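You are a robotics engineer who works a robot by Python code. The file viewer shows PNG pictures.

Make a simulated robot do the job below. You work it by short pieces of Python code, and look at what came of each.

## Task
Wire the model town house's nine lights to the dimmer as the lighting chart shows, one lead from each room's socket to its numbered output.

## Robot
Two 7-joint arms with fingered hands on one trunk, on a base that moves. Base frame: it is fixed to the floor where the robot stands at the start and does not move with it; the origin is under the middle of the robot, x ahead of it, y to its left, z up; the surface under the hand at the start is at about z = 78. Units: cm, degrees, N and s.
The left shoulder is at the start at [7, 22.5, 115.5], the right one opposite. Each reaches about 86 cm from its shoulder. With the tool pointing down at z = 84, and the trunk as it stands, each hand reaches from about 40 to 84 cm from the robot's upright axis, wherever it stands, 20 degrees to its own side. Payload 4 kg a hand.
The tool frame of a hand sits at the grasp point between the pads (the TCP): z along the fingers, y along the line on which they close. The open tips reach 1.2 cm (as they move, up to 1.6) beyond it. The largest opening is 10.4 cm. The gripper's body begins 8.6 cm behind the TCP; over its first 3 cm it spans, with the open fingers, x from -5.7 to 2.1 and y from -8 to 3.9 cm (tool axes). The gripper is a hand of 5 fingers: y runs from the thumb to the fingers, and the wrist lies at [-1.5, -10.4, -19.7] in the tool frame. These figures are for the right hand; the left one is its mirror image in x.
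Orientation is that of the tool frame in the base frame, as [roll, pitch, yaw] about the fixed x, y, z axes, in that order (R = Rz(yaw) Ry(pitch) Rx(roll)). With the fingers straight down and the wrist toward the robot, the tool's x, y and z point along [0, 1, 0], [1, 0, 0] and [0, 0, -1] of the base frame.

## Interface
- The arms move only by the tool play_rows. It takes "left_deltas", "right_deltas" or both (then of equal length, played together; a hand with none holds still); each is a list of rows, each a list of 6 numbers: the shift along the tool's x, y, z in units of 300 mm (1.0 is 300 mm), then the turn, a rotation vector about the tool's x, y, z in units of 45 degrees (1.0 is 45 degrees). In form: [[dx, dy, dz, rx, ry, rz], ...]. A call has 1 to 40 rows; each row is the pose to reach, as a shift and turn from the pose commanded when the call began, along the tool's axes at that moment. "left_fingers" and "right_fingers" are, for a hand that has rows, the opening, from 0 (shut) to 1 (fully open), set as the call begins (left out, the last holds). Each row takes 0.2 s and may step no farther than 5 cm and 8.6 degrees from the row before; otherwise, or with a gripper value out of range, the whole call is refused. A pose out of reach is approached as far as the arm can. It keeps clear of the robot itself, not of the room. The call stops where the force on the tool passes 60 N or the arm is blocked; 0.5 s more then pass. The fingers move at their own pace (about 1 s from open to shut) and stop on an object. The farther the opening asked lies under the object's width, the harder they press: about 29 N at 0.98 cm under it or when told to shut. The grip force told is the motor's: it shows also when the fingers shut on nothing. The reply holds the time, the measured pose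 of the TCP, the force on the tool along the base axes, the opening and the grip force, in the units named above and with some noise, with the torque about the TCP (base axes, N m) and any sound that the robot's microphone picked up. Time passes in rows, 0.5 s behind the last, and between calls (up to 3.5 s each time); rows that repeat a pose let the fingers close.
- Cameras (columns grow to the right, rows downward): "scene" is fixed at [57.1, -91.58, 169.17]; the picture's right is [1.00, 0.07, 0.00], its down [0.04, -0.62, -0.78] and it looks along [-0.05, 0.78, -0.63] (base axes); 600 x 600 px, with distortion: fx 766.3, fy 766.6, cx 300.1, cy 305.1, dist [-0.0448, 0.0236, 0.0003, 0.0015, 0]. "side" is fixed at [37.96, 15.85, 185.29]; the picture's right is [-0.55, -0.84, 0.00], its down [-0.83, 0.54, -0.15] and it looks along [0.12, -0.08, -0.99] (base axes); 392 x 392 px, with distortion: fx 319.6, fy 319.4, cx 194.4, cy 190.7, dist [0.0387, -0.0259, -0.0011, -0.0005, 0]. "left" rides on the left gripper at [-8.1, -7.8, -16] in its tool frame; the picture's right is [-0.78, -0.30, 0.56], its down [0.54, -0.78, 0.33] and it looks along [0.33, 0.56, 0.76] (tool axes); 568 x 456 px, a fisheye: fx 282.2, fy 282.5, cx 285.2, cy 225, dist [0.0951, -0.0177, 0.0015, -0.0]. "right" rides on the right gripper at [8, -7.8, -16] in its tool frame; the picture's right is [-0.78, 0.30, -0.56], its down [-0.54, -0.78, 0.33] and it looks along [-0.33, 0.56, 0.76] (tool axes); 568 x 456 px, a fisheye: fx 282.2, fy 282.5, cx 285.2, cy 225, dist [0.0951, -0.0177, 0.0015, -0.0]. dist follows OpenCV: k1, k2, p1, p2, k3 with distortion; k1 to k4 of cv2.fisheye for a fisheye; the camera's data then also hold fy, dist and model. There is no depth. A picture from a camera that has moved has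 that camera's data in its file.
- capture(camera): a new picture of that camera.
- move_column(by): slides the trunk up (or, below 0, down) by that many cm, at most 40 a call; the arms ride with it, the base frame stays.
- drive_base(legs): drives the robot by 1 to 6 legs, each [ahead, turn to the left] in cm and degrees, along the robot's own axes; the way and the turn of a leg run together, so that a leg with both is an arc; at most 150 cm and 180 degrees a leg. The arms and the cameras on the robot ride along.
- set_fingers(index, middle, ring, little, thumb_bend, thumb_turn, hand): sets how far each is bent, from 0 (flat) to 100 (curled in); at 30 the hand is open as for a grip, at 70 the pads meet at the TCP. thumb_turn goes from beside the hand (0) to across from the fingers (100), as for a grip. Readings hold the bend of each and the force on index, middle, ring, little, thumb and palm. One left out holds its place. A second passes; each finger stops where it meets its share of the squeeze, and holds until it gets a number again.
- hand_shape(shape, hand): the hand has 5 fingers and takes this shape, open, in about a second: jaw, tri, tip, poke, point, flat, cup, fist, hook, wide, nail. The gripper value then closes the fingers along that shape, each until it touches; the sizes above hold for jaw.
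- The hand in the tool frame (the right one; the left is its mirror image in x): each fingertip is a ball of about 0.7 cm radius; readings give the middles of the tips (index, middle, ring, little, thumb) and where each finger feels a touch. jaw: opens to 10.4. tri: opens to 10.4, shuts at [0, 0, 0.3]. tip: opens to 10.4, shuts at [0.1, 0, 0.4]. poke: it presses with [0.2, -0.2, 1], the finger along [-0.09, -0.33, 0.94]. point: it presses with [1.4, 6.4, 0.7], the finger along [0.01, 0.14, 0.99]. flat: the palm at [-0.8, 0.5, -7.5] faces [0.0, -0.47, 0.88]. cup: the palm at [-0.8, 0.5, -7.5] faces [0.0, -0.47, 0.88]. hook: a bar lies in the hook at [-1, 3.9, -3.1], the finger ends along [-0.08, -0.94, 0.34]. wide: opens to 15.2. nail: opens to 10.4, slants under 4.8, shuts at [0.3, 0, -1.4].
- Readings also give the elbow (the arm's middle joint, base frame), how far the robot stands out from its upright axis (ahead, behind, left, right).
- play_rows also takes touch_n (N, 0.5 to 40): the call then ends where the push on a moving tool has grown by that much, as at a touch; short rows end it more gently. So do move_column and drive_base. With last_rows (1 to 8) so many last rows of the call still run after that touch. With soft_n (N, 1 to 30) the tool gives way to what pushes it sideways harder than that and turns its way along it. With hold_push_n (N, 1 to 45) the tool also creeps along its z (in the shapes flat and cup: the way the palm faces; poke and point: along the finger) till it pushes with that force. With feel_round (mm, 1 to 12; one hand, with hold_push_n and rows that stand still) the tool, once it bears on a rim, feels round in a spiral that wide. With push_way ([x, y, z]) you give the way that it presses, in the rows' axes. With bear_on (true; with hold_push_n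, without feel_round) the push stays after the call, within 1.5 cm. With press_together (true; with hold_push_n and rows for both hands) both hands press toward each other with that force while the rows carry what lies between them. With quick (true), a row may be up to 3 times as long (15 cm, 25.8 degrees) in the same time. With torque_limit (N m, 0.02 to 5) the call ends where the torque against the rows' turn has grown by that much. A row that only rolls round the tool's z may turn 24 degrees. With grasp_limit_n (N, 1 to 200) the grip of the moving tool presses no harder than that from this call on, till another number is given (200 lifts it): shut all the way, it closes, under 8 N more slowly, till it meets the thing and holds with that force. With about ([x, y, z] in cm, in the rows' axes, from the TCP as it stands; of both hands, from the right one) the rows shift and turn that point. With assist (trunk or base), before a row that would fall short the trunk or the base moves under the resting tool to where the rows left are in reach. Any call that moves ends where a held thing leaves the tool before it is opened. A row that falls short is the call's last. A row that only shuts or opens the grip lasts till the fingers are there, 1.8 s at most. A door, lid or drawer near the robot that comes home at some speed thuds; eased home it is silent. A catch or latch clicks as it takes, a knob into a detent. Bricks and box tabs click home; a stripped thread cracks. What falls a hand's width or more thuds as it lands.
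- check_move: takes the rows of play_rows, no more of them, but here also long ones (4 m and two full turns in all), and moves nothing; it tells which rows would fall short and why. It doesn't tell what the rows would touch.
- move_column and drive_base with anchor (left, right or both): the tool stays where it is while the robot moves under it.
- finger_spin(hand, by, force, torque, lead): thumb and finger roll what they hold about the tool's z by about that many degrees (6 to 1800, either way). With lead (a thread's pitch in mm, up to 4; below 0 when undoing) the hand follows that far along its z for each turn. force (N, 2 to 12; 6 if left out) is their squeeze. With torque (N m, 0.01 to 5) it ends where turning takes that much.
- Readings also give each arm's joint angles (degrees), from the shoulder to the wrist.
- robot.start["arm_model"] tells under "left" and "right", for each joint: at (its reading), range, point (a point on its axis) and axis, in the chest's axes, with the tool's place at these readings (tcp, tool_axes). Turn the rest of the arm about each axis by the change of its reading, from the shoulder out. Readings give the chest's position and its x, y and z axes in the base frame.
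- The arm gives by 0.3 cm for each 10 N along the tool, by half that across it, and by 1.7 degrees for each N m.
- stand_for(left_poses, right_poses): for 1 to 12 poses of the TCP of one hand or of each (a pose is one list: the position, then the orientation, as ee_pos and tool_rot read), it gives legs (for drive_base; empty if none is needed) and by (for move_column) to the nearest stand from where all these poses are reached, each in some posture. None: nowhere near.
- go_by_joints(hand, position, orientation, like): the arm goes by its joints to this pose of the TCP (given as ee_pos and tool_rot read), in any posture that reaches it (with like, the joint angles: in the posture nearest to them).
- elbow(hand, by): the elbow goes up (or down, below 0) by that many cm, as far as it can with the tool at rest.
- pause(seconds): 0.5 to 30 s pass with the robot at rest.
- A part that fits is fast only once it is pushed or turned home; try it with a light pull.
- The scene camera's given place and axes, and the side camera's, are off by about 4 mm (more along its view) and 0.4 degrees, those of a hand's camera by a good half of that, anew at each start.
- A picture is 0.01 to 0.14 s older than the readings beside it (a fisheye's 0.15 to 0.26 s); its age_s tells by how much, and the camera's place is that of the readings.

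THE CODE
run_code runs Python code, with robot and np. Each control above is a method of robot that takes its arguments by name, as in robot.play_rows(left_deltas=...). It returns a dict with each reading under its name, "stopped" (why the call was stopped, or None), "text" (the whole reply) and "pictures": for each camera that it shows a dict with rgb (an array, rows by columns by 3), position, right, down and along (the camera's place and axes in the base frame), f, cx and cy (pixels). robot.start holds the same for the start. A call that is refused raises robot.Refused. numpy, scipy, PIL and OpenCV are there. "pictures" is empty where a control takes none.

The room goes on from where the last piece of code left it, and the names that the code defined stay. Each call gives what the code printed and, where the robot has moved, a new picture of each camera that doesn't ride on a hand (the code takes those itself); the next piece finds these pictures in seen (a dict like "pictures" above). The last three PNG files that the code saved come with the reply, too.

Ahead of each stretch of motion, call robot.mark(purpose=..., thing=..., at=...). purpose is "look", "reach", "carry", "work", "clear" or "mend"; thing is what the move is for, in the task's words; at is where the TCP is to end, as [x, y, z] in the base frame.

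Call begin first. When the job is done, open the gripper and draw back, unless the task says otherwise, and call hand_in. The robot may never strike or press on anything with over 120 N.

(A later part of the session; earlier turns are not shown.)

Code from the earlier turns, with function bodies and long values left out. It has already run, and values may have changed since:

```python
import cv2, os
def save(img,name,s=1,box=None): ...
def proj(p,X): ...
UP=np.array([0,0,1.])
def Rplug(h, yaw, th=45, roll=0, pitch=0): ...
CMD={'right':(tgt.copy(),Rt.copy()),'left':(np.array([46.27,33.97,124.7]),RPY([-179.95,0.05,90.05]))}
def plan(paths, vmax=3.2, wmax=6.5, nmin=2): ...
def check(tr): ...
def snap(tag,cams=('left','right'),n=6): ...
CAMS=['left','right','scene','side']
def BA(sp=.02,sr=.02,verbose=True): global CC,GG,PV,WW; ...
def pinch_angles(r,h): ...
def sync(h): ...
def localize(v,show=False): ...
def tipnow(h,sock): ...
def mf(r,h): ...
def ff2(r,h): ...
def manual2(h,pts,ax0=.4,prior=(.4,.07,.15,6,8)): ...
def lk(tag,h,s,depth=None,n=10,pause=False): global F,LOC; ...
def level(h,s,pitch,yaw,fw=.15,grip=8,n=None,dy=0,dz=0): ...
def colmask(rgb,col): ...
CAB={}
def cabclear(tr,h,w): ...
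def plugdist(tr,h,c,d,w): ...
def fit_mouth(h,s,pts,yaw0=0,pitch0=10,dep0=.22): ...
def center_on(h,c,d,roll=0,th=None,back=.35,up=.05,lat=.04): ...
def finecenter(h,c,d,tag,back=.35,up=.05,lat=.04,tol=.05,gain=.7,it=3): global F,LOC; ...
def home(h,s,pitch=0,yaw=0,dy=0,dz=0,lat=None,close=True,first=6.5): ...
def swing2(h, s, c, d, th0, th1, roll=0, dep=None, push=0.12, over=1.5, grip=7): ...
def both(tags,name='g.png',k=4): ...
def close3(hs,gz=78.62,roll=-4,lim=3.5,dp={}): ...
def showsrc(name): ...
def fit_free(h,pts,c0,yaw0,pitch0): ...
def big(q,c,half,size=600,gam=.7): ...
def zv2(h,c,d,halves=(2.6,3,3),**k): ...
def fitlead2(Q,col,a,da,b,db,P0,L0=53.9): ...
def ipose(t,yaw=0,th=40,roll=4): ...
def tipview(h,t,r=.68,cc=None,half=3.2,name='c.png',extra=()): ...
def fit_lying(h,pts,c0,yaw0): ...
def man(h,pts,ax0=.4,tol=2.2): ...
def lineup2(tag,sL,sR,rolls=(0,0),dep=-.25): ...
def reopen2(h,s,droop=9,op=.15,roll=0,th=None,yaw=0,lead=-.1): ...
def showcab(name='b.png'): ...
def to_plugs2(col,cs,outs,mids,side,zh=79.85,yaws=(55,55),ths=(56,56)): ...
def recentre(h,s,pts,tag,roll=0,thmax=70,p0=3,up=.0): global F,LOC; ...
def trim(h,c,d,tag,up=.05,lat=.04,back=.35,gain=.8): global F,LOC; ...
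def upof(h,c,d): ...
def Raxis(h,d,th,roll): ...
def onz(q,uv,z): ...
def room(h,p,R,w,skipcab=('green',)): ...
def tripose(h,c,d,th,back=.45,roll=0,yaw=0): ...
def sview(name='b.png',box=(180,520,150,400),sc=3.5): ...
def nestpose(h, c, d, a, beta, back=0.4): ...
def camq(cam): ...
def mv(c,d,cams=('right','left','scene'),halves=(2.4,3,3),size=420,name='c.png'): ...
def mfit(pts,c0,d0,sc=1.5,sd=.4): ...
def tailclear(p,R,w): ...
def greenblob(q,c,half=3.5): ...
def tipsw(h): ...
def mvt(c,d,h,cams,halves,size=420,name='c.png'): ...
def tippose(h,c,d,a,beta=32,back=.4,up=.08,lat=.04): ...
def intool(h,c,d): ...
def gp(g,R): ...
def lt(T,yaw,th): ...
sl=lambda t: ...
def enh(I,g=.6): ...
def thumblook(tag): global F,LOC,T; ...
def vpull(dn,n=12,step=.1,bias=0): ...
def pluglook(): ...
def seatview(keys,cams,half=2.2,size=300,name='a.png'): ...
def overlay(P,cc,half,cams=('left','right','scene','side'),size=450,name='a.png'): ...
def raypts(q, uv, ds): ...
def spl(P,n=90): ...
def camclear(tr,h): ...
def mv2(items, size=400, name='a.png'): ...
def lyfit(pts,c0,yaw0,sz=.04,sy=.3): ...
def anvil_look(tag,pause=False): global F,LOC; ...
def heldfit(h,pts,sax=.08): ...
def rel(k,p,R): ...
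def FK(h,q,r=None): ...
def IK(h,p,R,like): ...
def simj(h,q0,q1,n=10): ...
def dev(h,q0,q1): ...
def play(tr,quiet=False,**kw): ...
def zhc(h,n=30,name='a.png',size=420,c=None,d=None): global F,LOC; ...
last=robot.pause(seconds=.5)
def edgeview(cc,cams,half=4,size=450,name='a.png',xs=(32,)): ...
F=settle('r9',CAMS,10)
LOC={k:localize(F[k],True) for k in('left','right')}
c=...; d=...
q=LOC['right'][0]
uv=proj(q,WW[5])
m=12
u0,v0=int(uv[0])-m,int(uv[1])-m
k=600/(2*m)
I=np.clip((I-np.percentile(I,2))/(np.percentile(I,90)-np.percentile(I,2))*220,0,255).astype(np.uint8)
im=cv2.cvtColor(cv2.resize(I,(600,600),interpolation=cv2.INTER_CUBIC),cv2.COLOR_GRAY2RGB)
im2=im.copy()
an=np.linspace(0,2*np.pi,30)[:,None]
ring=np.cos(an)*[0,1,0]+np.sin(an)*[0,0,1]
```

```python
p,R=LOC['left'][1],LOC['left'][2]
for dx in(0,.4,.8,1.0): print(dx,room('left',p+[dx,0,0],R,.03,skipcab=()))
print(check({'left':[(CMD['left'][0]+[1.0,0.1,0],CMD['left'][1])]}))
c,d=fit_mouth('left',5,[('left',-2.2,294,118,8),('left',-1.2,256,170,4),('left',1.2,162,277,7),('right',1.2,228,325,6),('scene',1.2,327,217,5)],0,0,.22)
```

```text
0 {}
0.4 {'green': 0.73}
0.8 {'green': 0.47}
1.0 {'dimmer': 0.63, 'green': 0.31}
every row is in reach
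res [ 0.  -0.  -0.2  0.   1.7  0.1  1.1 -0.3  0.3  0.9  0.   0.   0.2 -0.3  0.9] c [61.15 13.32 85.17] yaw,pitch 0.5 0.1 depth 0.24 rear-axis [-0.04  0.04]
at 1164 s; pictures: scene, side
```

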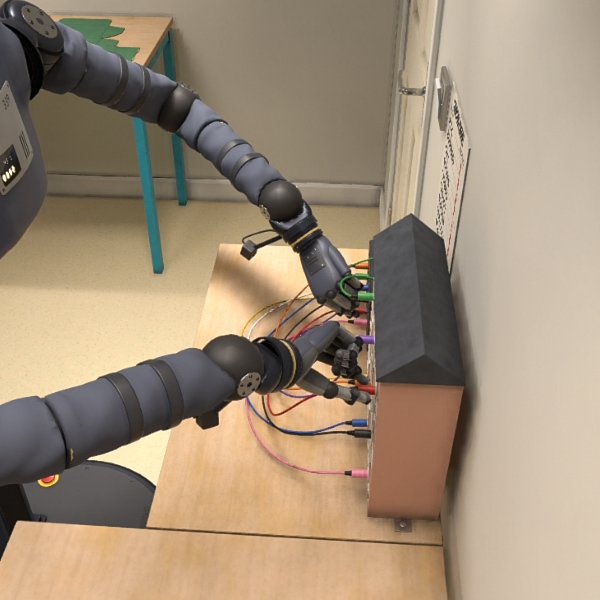

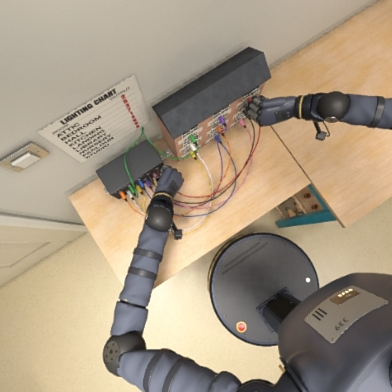

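```python
ok=home('left',5,pitch=.5,yaw=0,dy=0,dz=0,close=False)
print(ok)
lk('l5_home','left',5,.95)
```

```text
left press: moved [ 0.25 -0.15 -0.03] F [-2.3, -0.8, -0.7] g 13.1 ff 12.8 12.3 ang [-7, 25] tips [-0.16, 0.78, 0.33] [0.12, -0.95, 0.24] ['stopped in row 11 (left hand): the force on the tool changed by as muc']
left press: moved [ 0.61  0.01 -0.08] F [-6.2, 1.9, 0.3] g 20.4 ff 20.2 22.1 ang [73, 7] tips [-0.16, 0.75, 0.43] [0.11, -0.95, 0.35] ['heard: snap', 'stopped in row 13 (left hand): the force on the tool changed by as muc']
left tug: force [4.52, 1.16, -0.98] pos [61.1, 13.23, 85.53]
True
left rigid tip [ 0.89 -0.17 -0.04] tool [61.05 13.21 85.53] reading [60.98, 13.31, 85.6] cmd [60.92 13.17 85.51]
   left relief end, rear, front, tip: [[290, 127], [250, 178], [166, 282], [137, 317]]
   right relief end, rear, front, tip: [[213, 38], [216, 124], [221, 323], [224, 400]]
   scene relief end, rear, front, tip: [[36, 222], [122, 226], [329, 235], [411, 238]]
at 1172 s; pictures: scene, side, c.png
```

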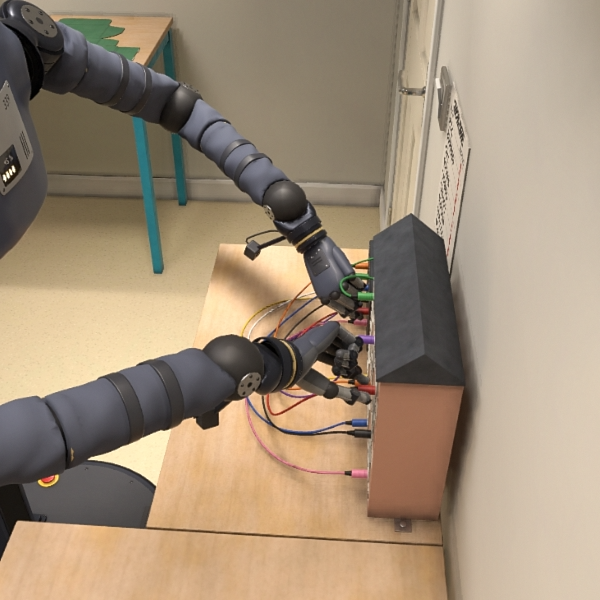

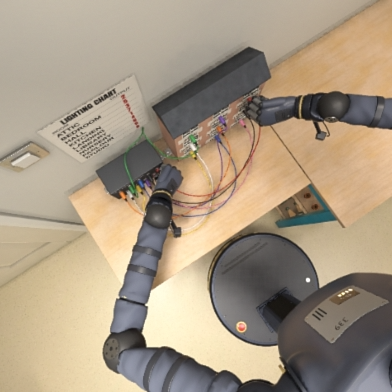

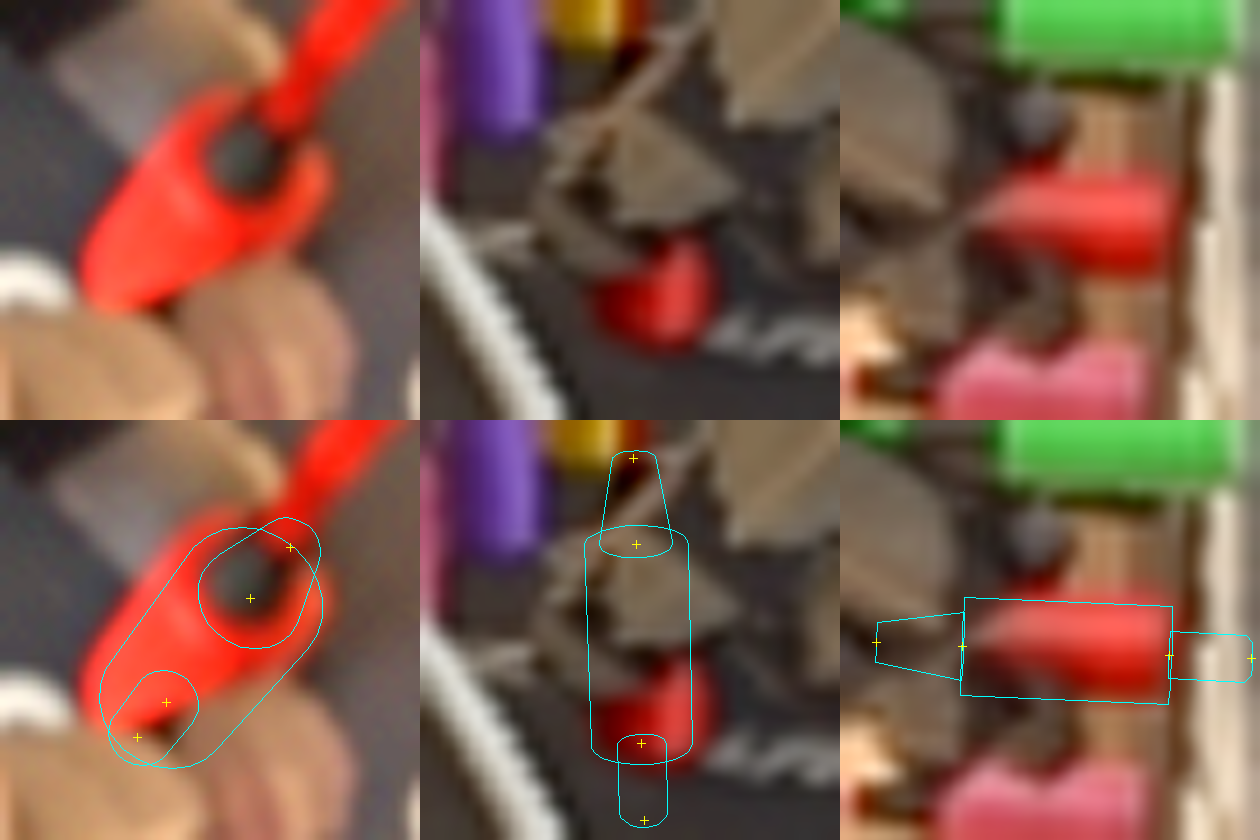

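```python
sync('left'); sync('right')
print({k:(CMD[k][0].round(2),last[k+'_ee_pos'],last[k+'_gripper_width'],mf(last,k)) for k in('left','right')})
def yawth(h,R):
    sg=1 if h=='right' else -1; y=R[:,1]; d=np.cross(sg*y,UP); d/=np.linalg.norm(d); return np.degrees(np.arctan2(d[1],d[0])).round(1),np.degrees(np.arctan2(R[:,2]@d,-R[2,2])).round(1),np.degrees(np.arcsin(y[2])).round(1)
for k in('left','right'): print(k,yawth(k,CMD[k][1]))
pL,RL=CMD['left']; pR,RR=CMD['right']
W={'left':[(pL+[-.4,0,1.1],RL),(pL+[-2.8,.2,3.4],RL),(np.array([50,17,97.]),Rplug('left',12,58))],
   'right':[(pR+[-.5,0,1.1],RR),(pR+[-3,-.5,2.6],RR),(np.array([50,-22,104.]),Rplug('right',-5,58))]}
tr=plan(W,vmax=1.6,wmax=4)
print(len(tr['left']),check(tr))
for k in tr:
    print(k,cabclear(tr,k,.165),camclear(tr,k))
    for i,(p,R) in enumerate(tr[k][:8]): print('  ',i,p.round(1),room(k,p,R,.165,skipcab=()))
save(np.hstack([enh(F['left']['rgb'],.7),enh(F['right']['rgb'],.7)]),'a.png')
Fs=snap('pre',CAMS,10)
a=cv2.resize(Fs['scene']['rgb'][230:500,220:420],None,fx=3.5,fy=3.5,interpolation=cv2.INTER_CUBIC); b=cv2.resize(Fs['side']['rgb'][85:255,100:290],None,fx=945/170,fy=945/170,interpolation=cv2.INTER_CUBIC)
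save(np.hstack([a,b[:a.shape[0]]]),'b.png')
```

```text
{'left': (array([61.05, 13.21, 85.53]), [60.98, 13.31, 85.6], 1.23, [0.5, 0.4, -0.5]), 'right': (array([ 61.11, -19.25,  98.53]), [61.1, -19.31, 98.52], 1.47, [0.4, -0.1, -1.3])}
left (np.float64(8.0), np.float64(41.5), np.float64(-4.7))
right (np.float64(1.3), np.float64(55.0), np.float64(-0.1))
13 every row is in reach
left {'green': (0.29, 0, [60.0, 10.0, 96.0])} {}
   0 [60.8 13.2 86.2] {5: -0.22, 'green': 0.29}
   1 [60.4 13.2 87. ] {5: 0.45, 'green': 0.43}
   2 [59.5 13.3 87.9] {}
   3 [58.4 13.4 88.8] {}
   4 [57.3 13.6 89.8] {}
   5 [56.2 13.8 90.9] {}
   6 [55.  14.2 92. ] {}
   7 [53.9 14.7 93.1] {}
right {} {}
   0 [ 60.8 -19.3  99.3] {'BEDROOM': -0.12}
   1 [ 60.3 -19.3  99.9] {'BEDROOM': 0.48}
   2 [ 59.4 -19.5 100.5] {}
   3 [ 58.2 -19.7 101.1] {}
   4 [ 57.1 -20.  101.6] {}
   5 [ 56.  -20.3 102.1] {}
   6 [ 54.9 -20.5 102.6] {}
   7 [ 53.8 -20.8 103. ] {}
at 1172 s; pictures: scene, side, a.png, b.png
```

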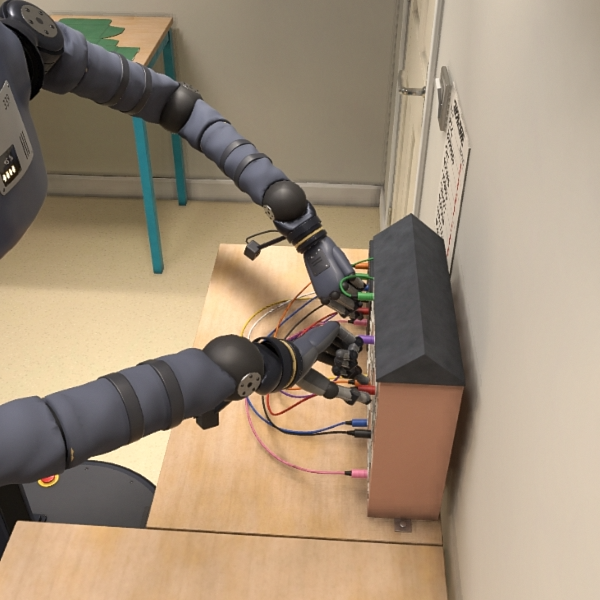

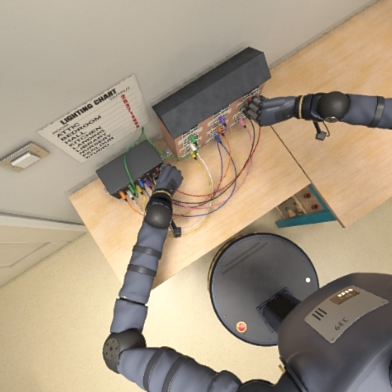

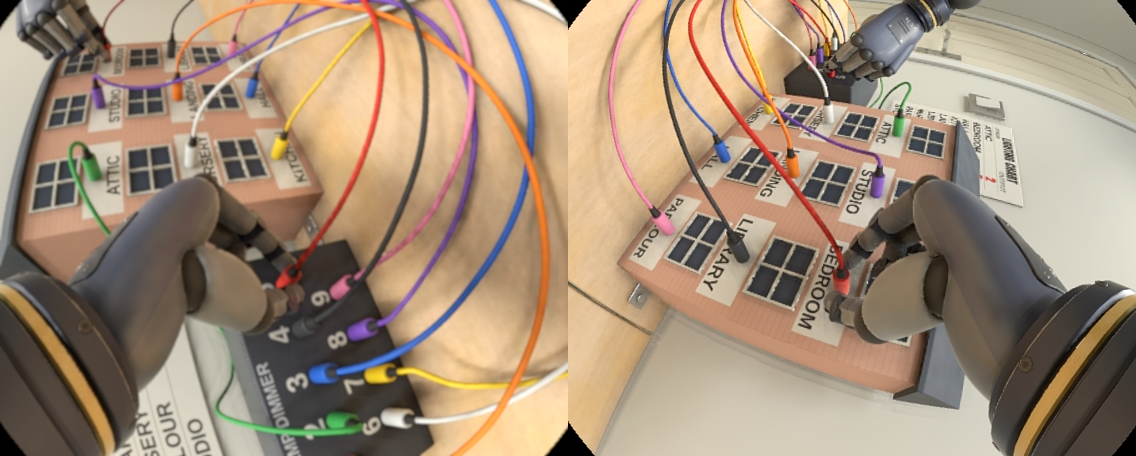

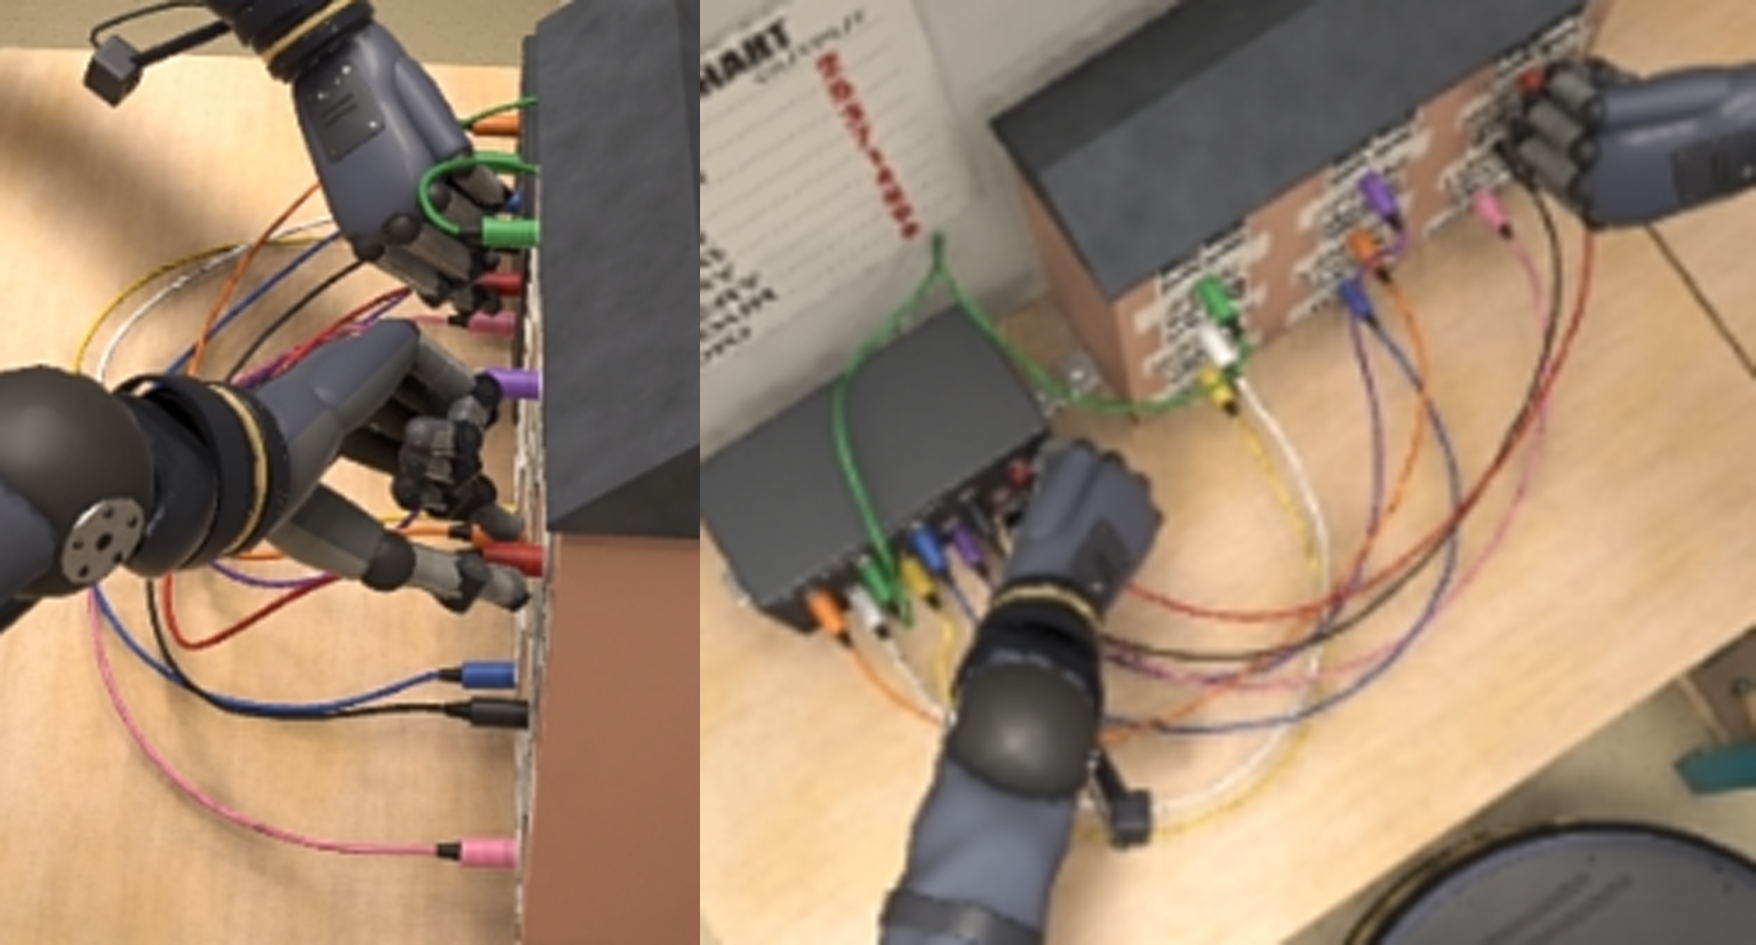

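```python
W={'left':[(pL+[-.4,0,1.1],RL),(pL+[-2.8,.2,3.4],RL),(np.array([47,19,100.]),Rplug('left',10,48))],
   'right':[(pR+[-.5,0,1.1],RR),(pR+[-3,-.5,2.6],RR),(np.array([48,-23,106.]),Rplug('right',-3,55))]}
tr=plan(W,vmax=1.5,wmax=4); n1=6
print(len(tr['left']),check(tr))
for k in tr:
    t2={k:tr[k][n1:]}; print(k,tr[k][n1-1][0].round(1),cabclear(t2,k,.6),cabclear({k:tr[k][n1+4:]},k,1.0),camclear(tr,k),[room(k,p,R,.7,skipcab=()) for p,R in t2[k][:3]])
robot.mark(purpose='clear',thing='both red plugs of the bedroom lead: let go and draw back',at=list(W['left'][-1][0]))
r=play({k:tr[k][:n1] for k in tr},quiet=True,touch_n=6)
print(r['stopped'],{k:(r[k+'_wrist_force'],r[k+'_finger forces']) for k in tr})
if not r['stopped'] and all(np.linalg.norm(r[k+'_wrist_force'])<3.5 for k in tr):
    r=play({k:tr[k][n1:] for k in tr},quiet=True,left_fingers=1.0,right_fingers=1.0,grasp_limit_n=200)
    print(r['stopped'],{k:(r[k+'_ee_pos'],r[k+'_wrist_force'],r[k+'_finger forces'],r[k+'_gripper_width']) for k in tr},[l for l in r['text'].split('\n') if l.startswith('heard')])
F=snap('end',CAMS,20); LOC={k:localize(F[k]) for k in('left','right')}
save(np.hstack([enh(F['left']['rgb'],.7),enh(F['right']['rgb'],.7)]),'a.png')
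```

```text
18 every row is in reach
left [57.1 13.6 90.1] {} {} {} [{}, {}, {}]
right [ 57.  -20.  101.8] {} {} {} [{}, {}, {}]
None {'left': ([-0.1, -0.4, 0.5], [0.0, 0.0, 0.0, 0.0, 0.0, 0.1]), 'right': ([-0.1, -0.3, 0.2], [0.0, 0.0, 0.0, 0.0, 0.1, 0.0])}
None {'left': ([46.94, 19.01, 100.02], [-0.1, 0.4, -0.1], [0.0, 0.0, 0.0, 0.0, 0.1, 0.1], 9.88), 'right': ([47.98, -22.84, 106.07], [0.0, 0.2, 0.3], [0.0, 0.0, 0.1, 0.0, 0.0, 0.0], 10.17)} []
at 1178 s; pictures: scene, side, a.png
```

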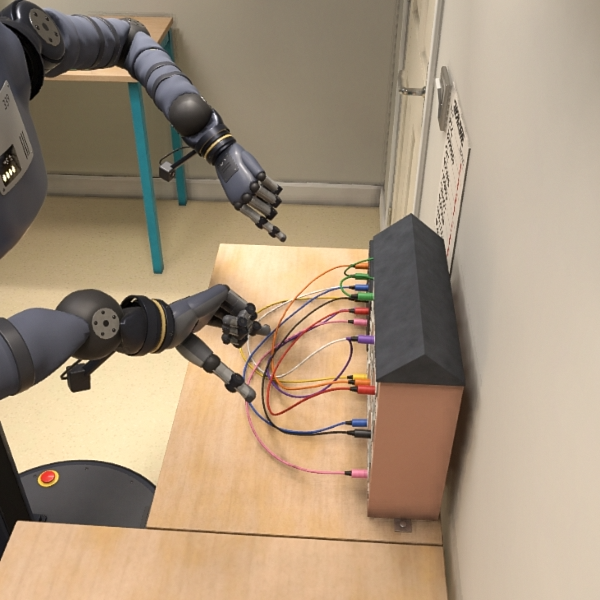

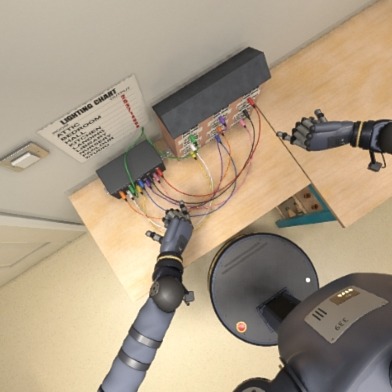

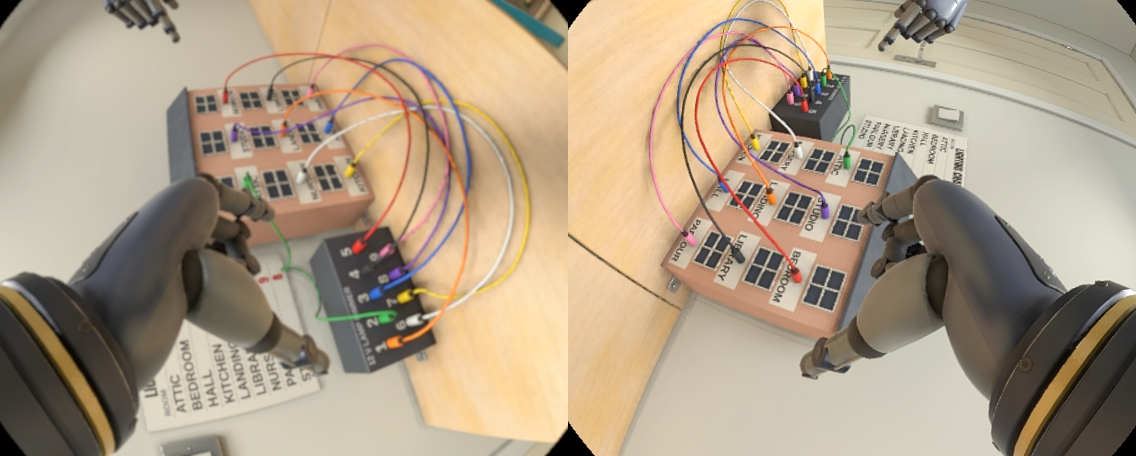

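```python
F=snap('end2',CAMS,40); LOC={k:localize(F[k]) for k in('left','right')}
rooms=['LANDING','ATTIC','HALL','LIBRARY','BEDROOM','NURSERY','KITCHEN','STUDIO','PARLOUR']
seatview(rooms,('scene','side','right','left'),half=2.4,size=200,name='a.png')
seatview(list(range(1,10)),('scene','side','right','left'),half=2.4,size=200,name='b.png')
a=cv2.resize(F['side']['rgb'][65:255,30:290],None,fx=4.5,fy=4.5,interpolation=cv2.INTER_CUBIC)
b=cv2.resize(F['scene']['rgb'][245:500,225:400],None,fx=855/255,fy=855/255,interpolation=cv2.INTER_CUBIC)
save(np.hstack([a,b[:855]]),'c.png')
```

```text
at 1178 s; pictures: a.png, b.png, c.png
```

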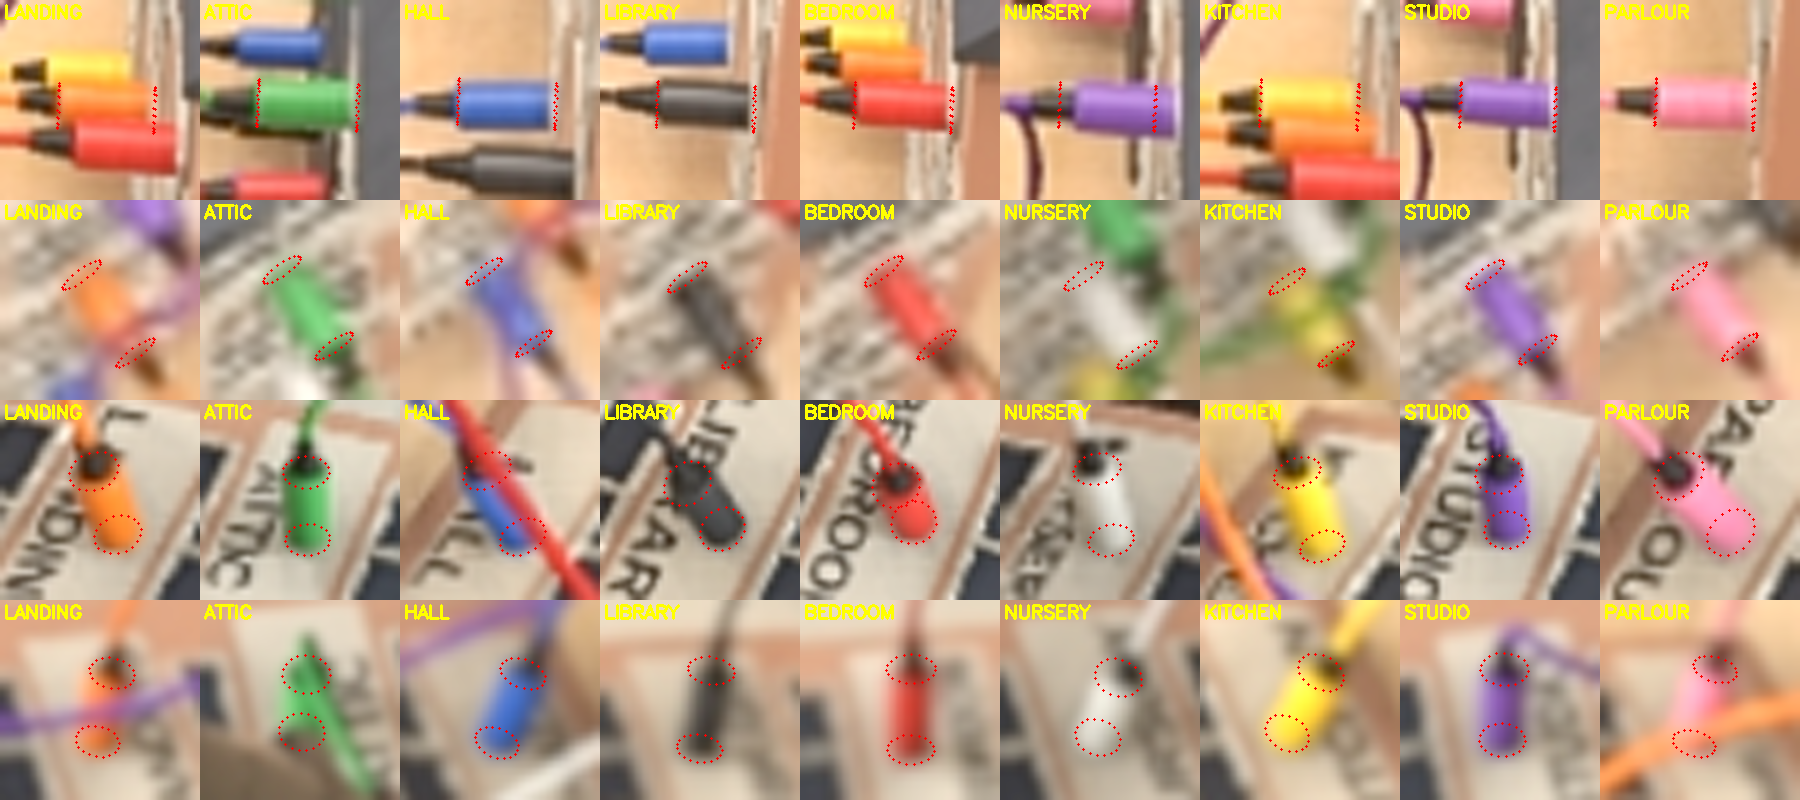

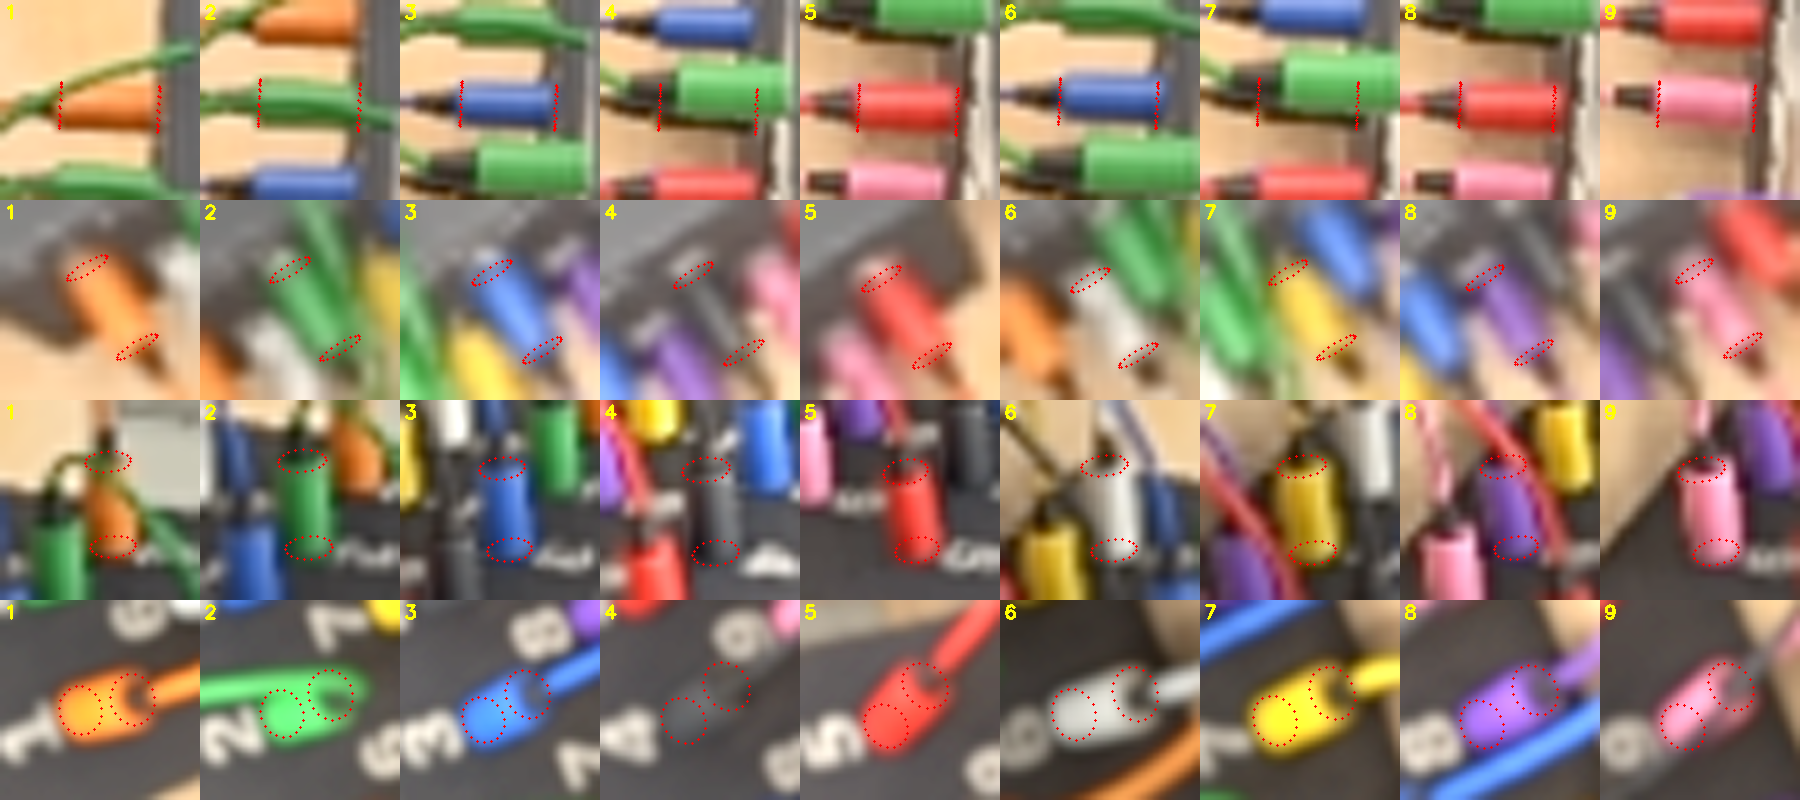

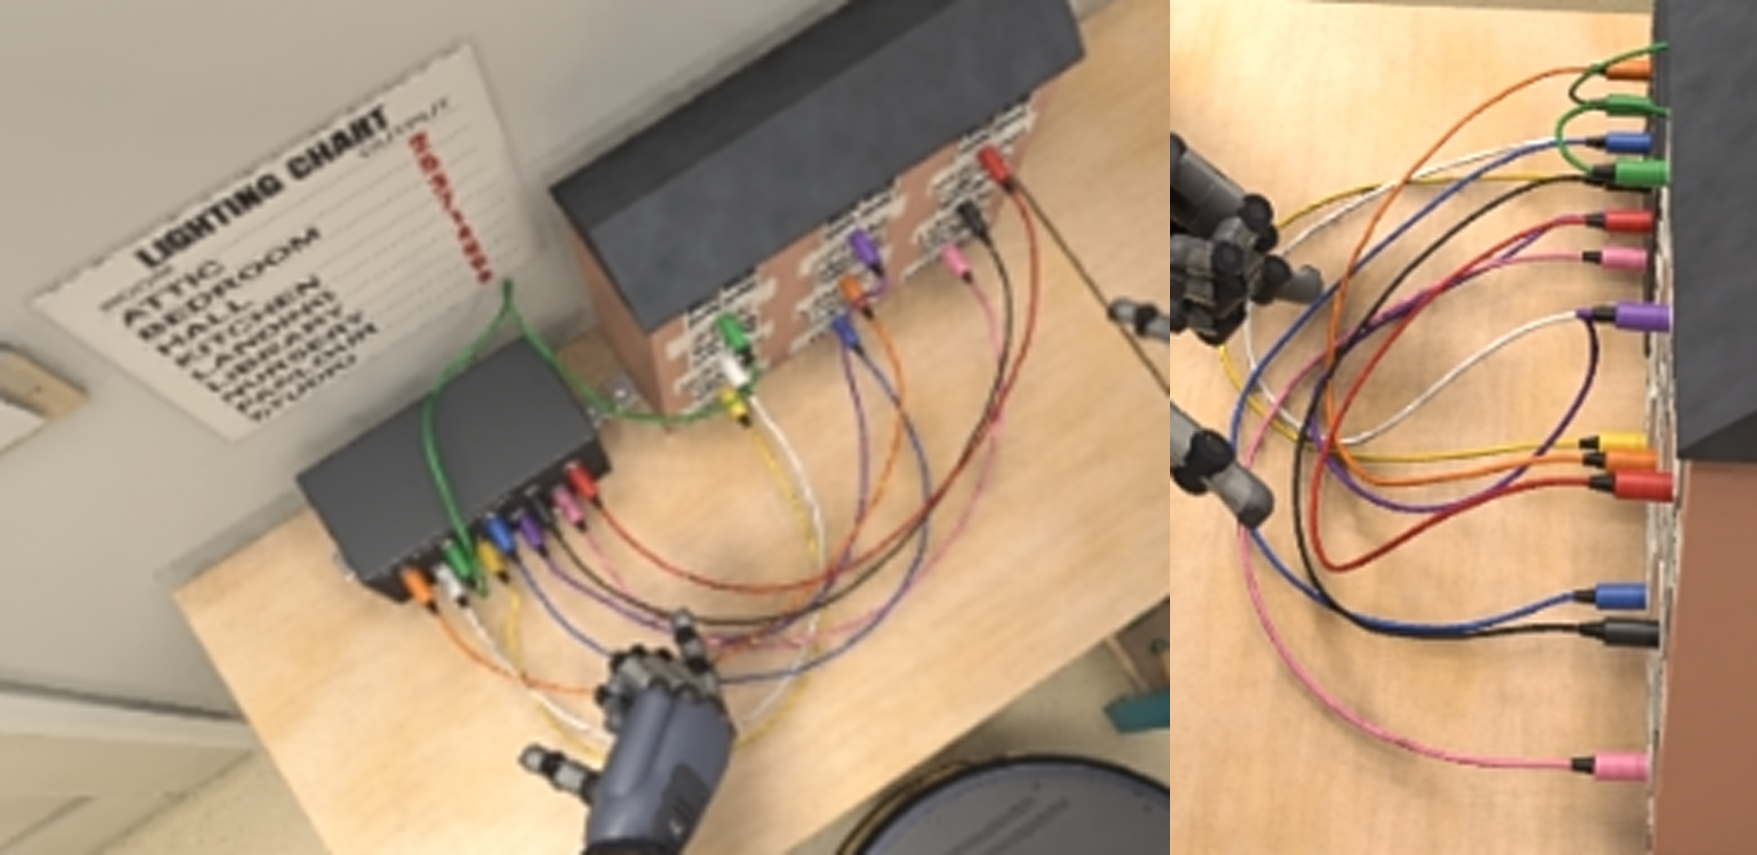

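Request:
hand_in()

```text
Handed in.
```

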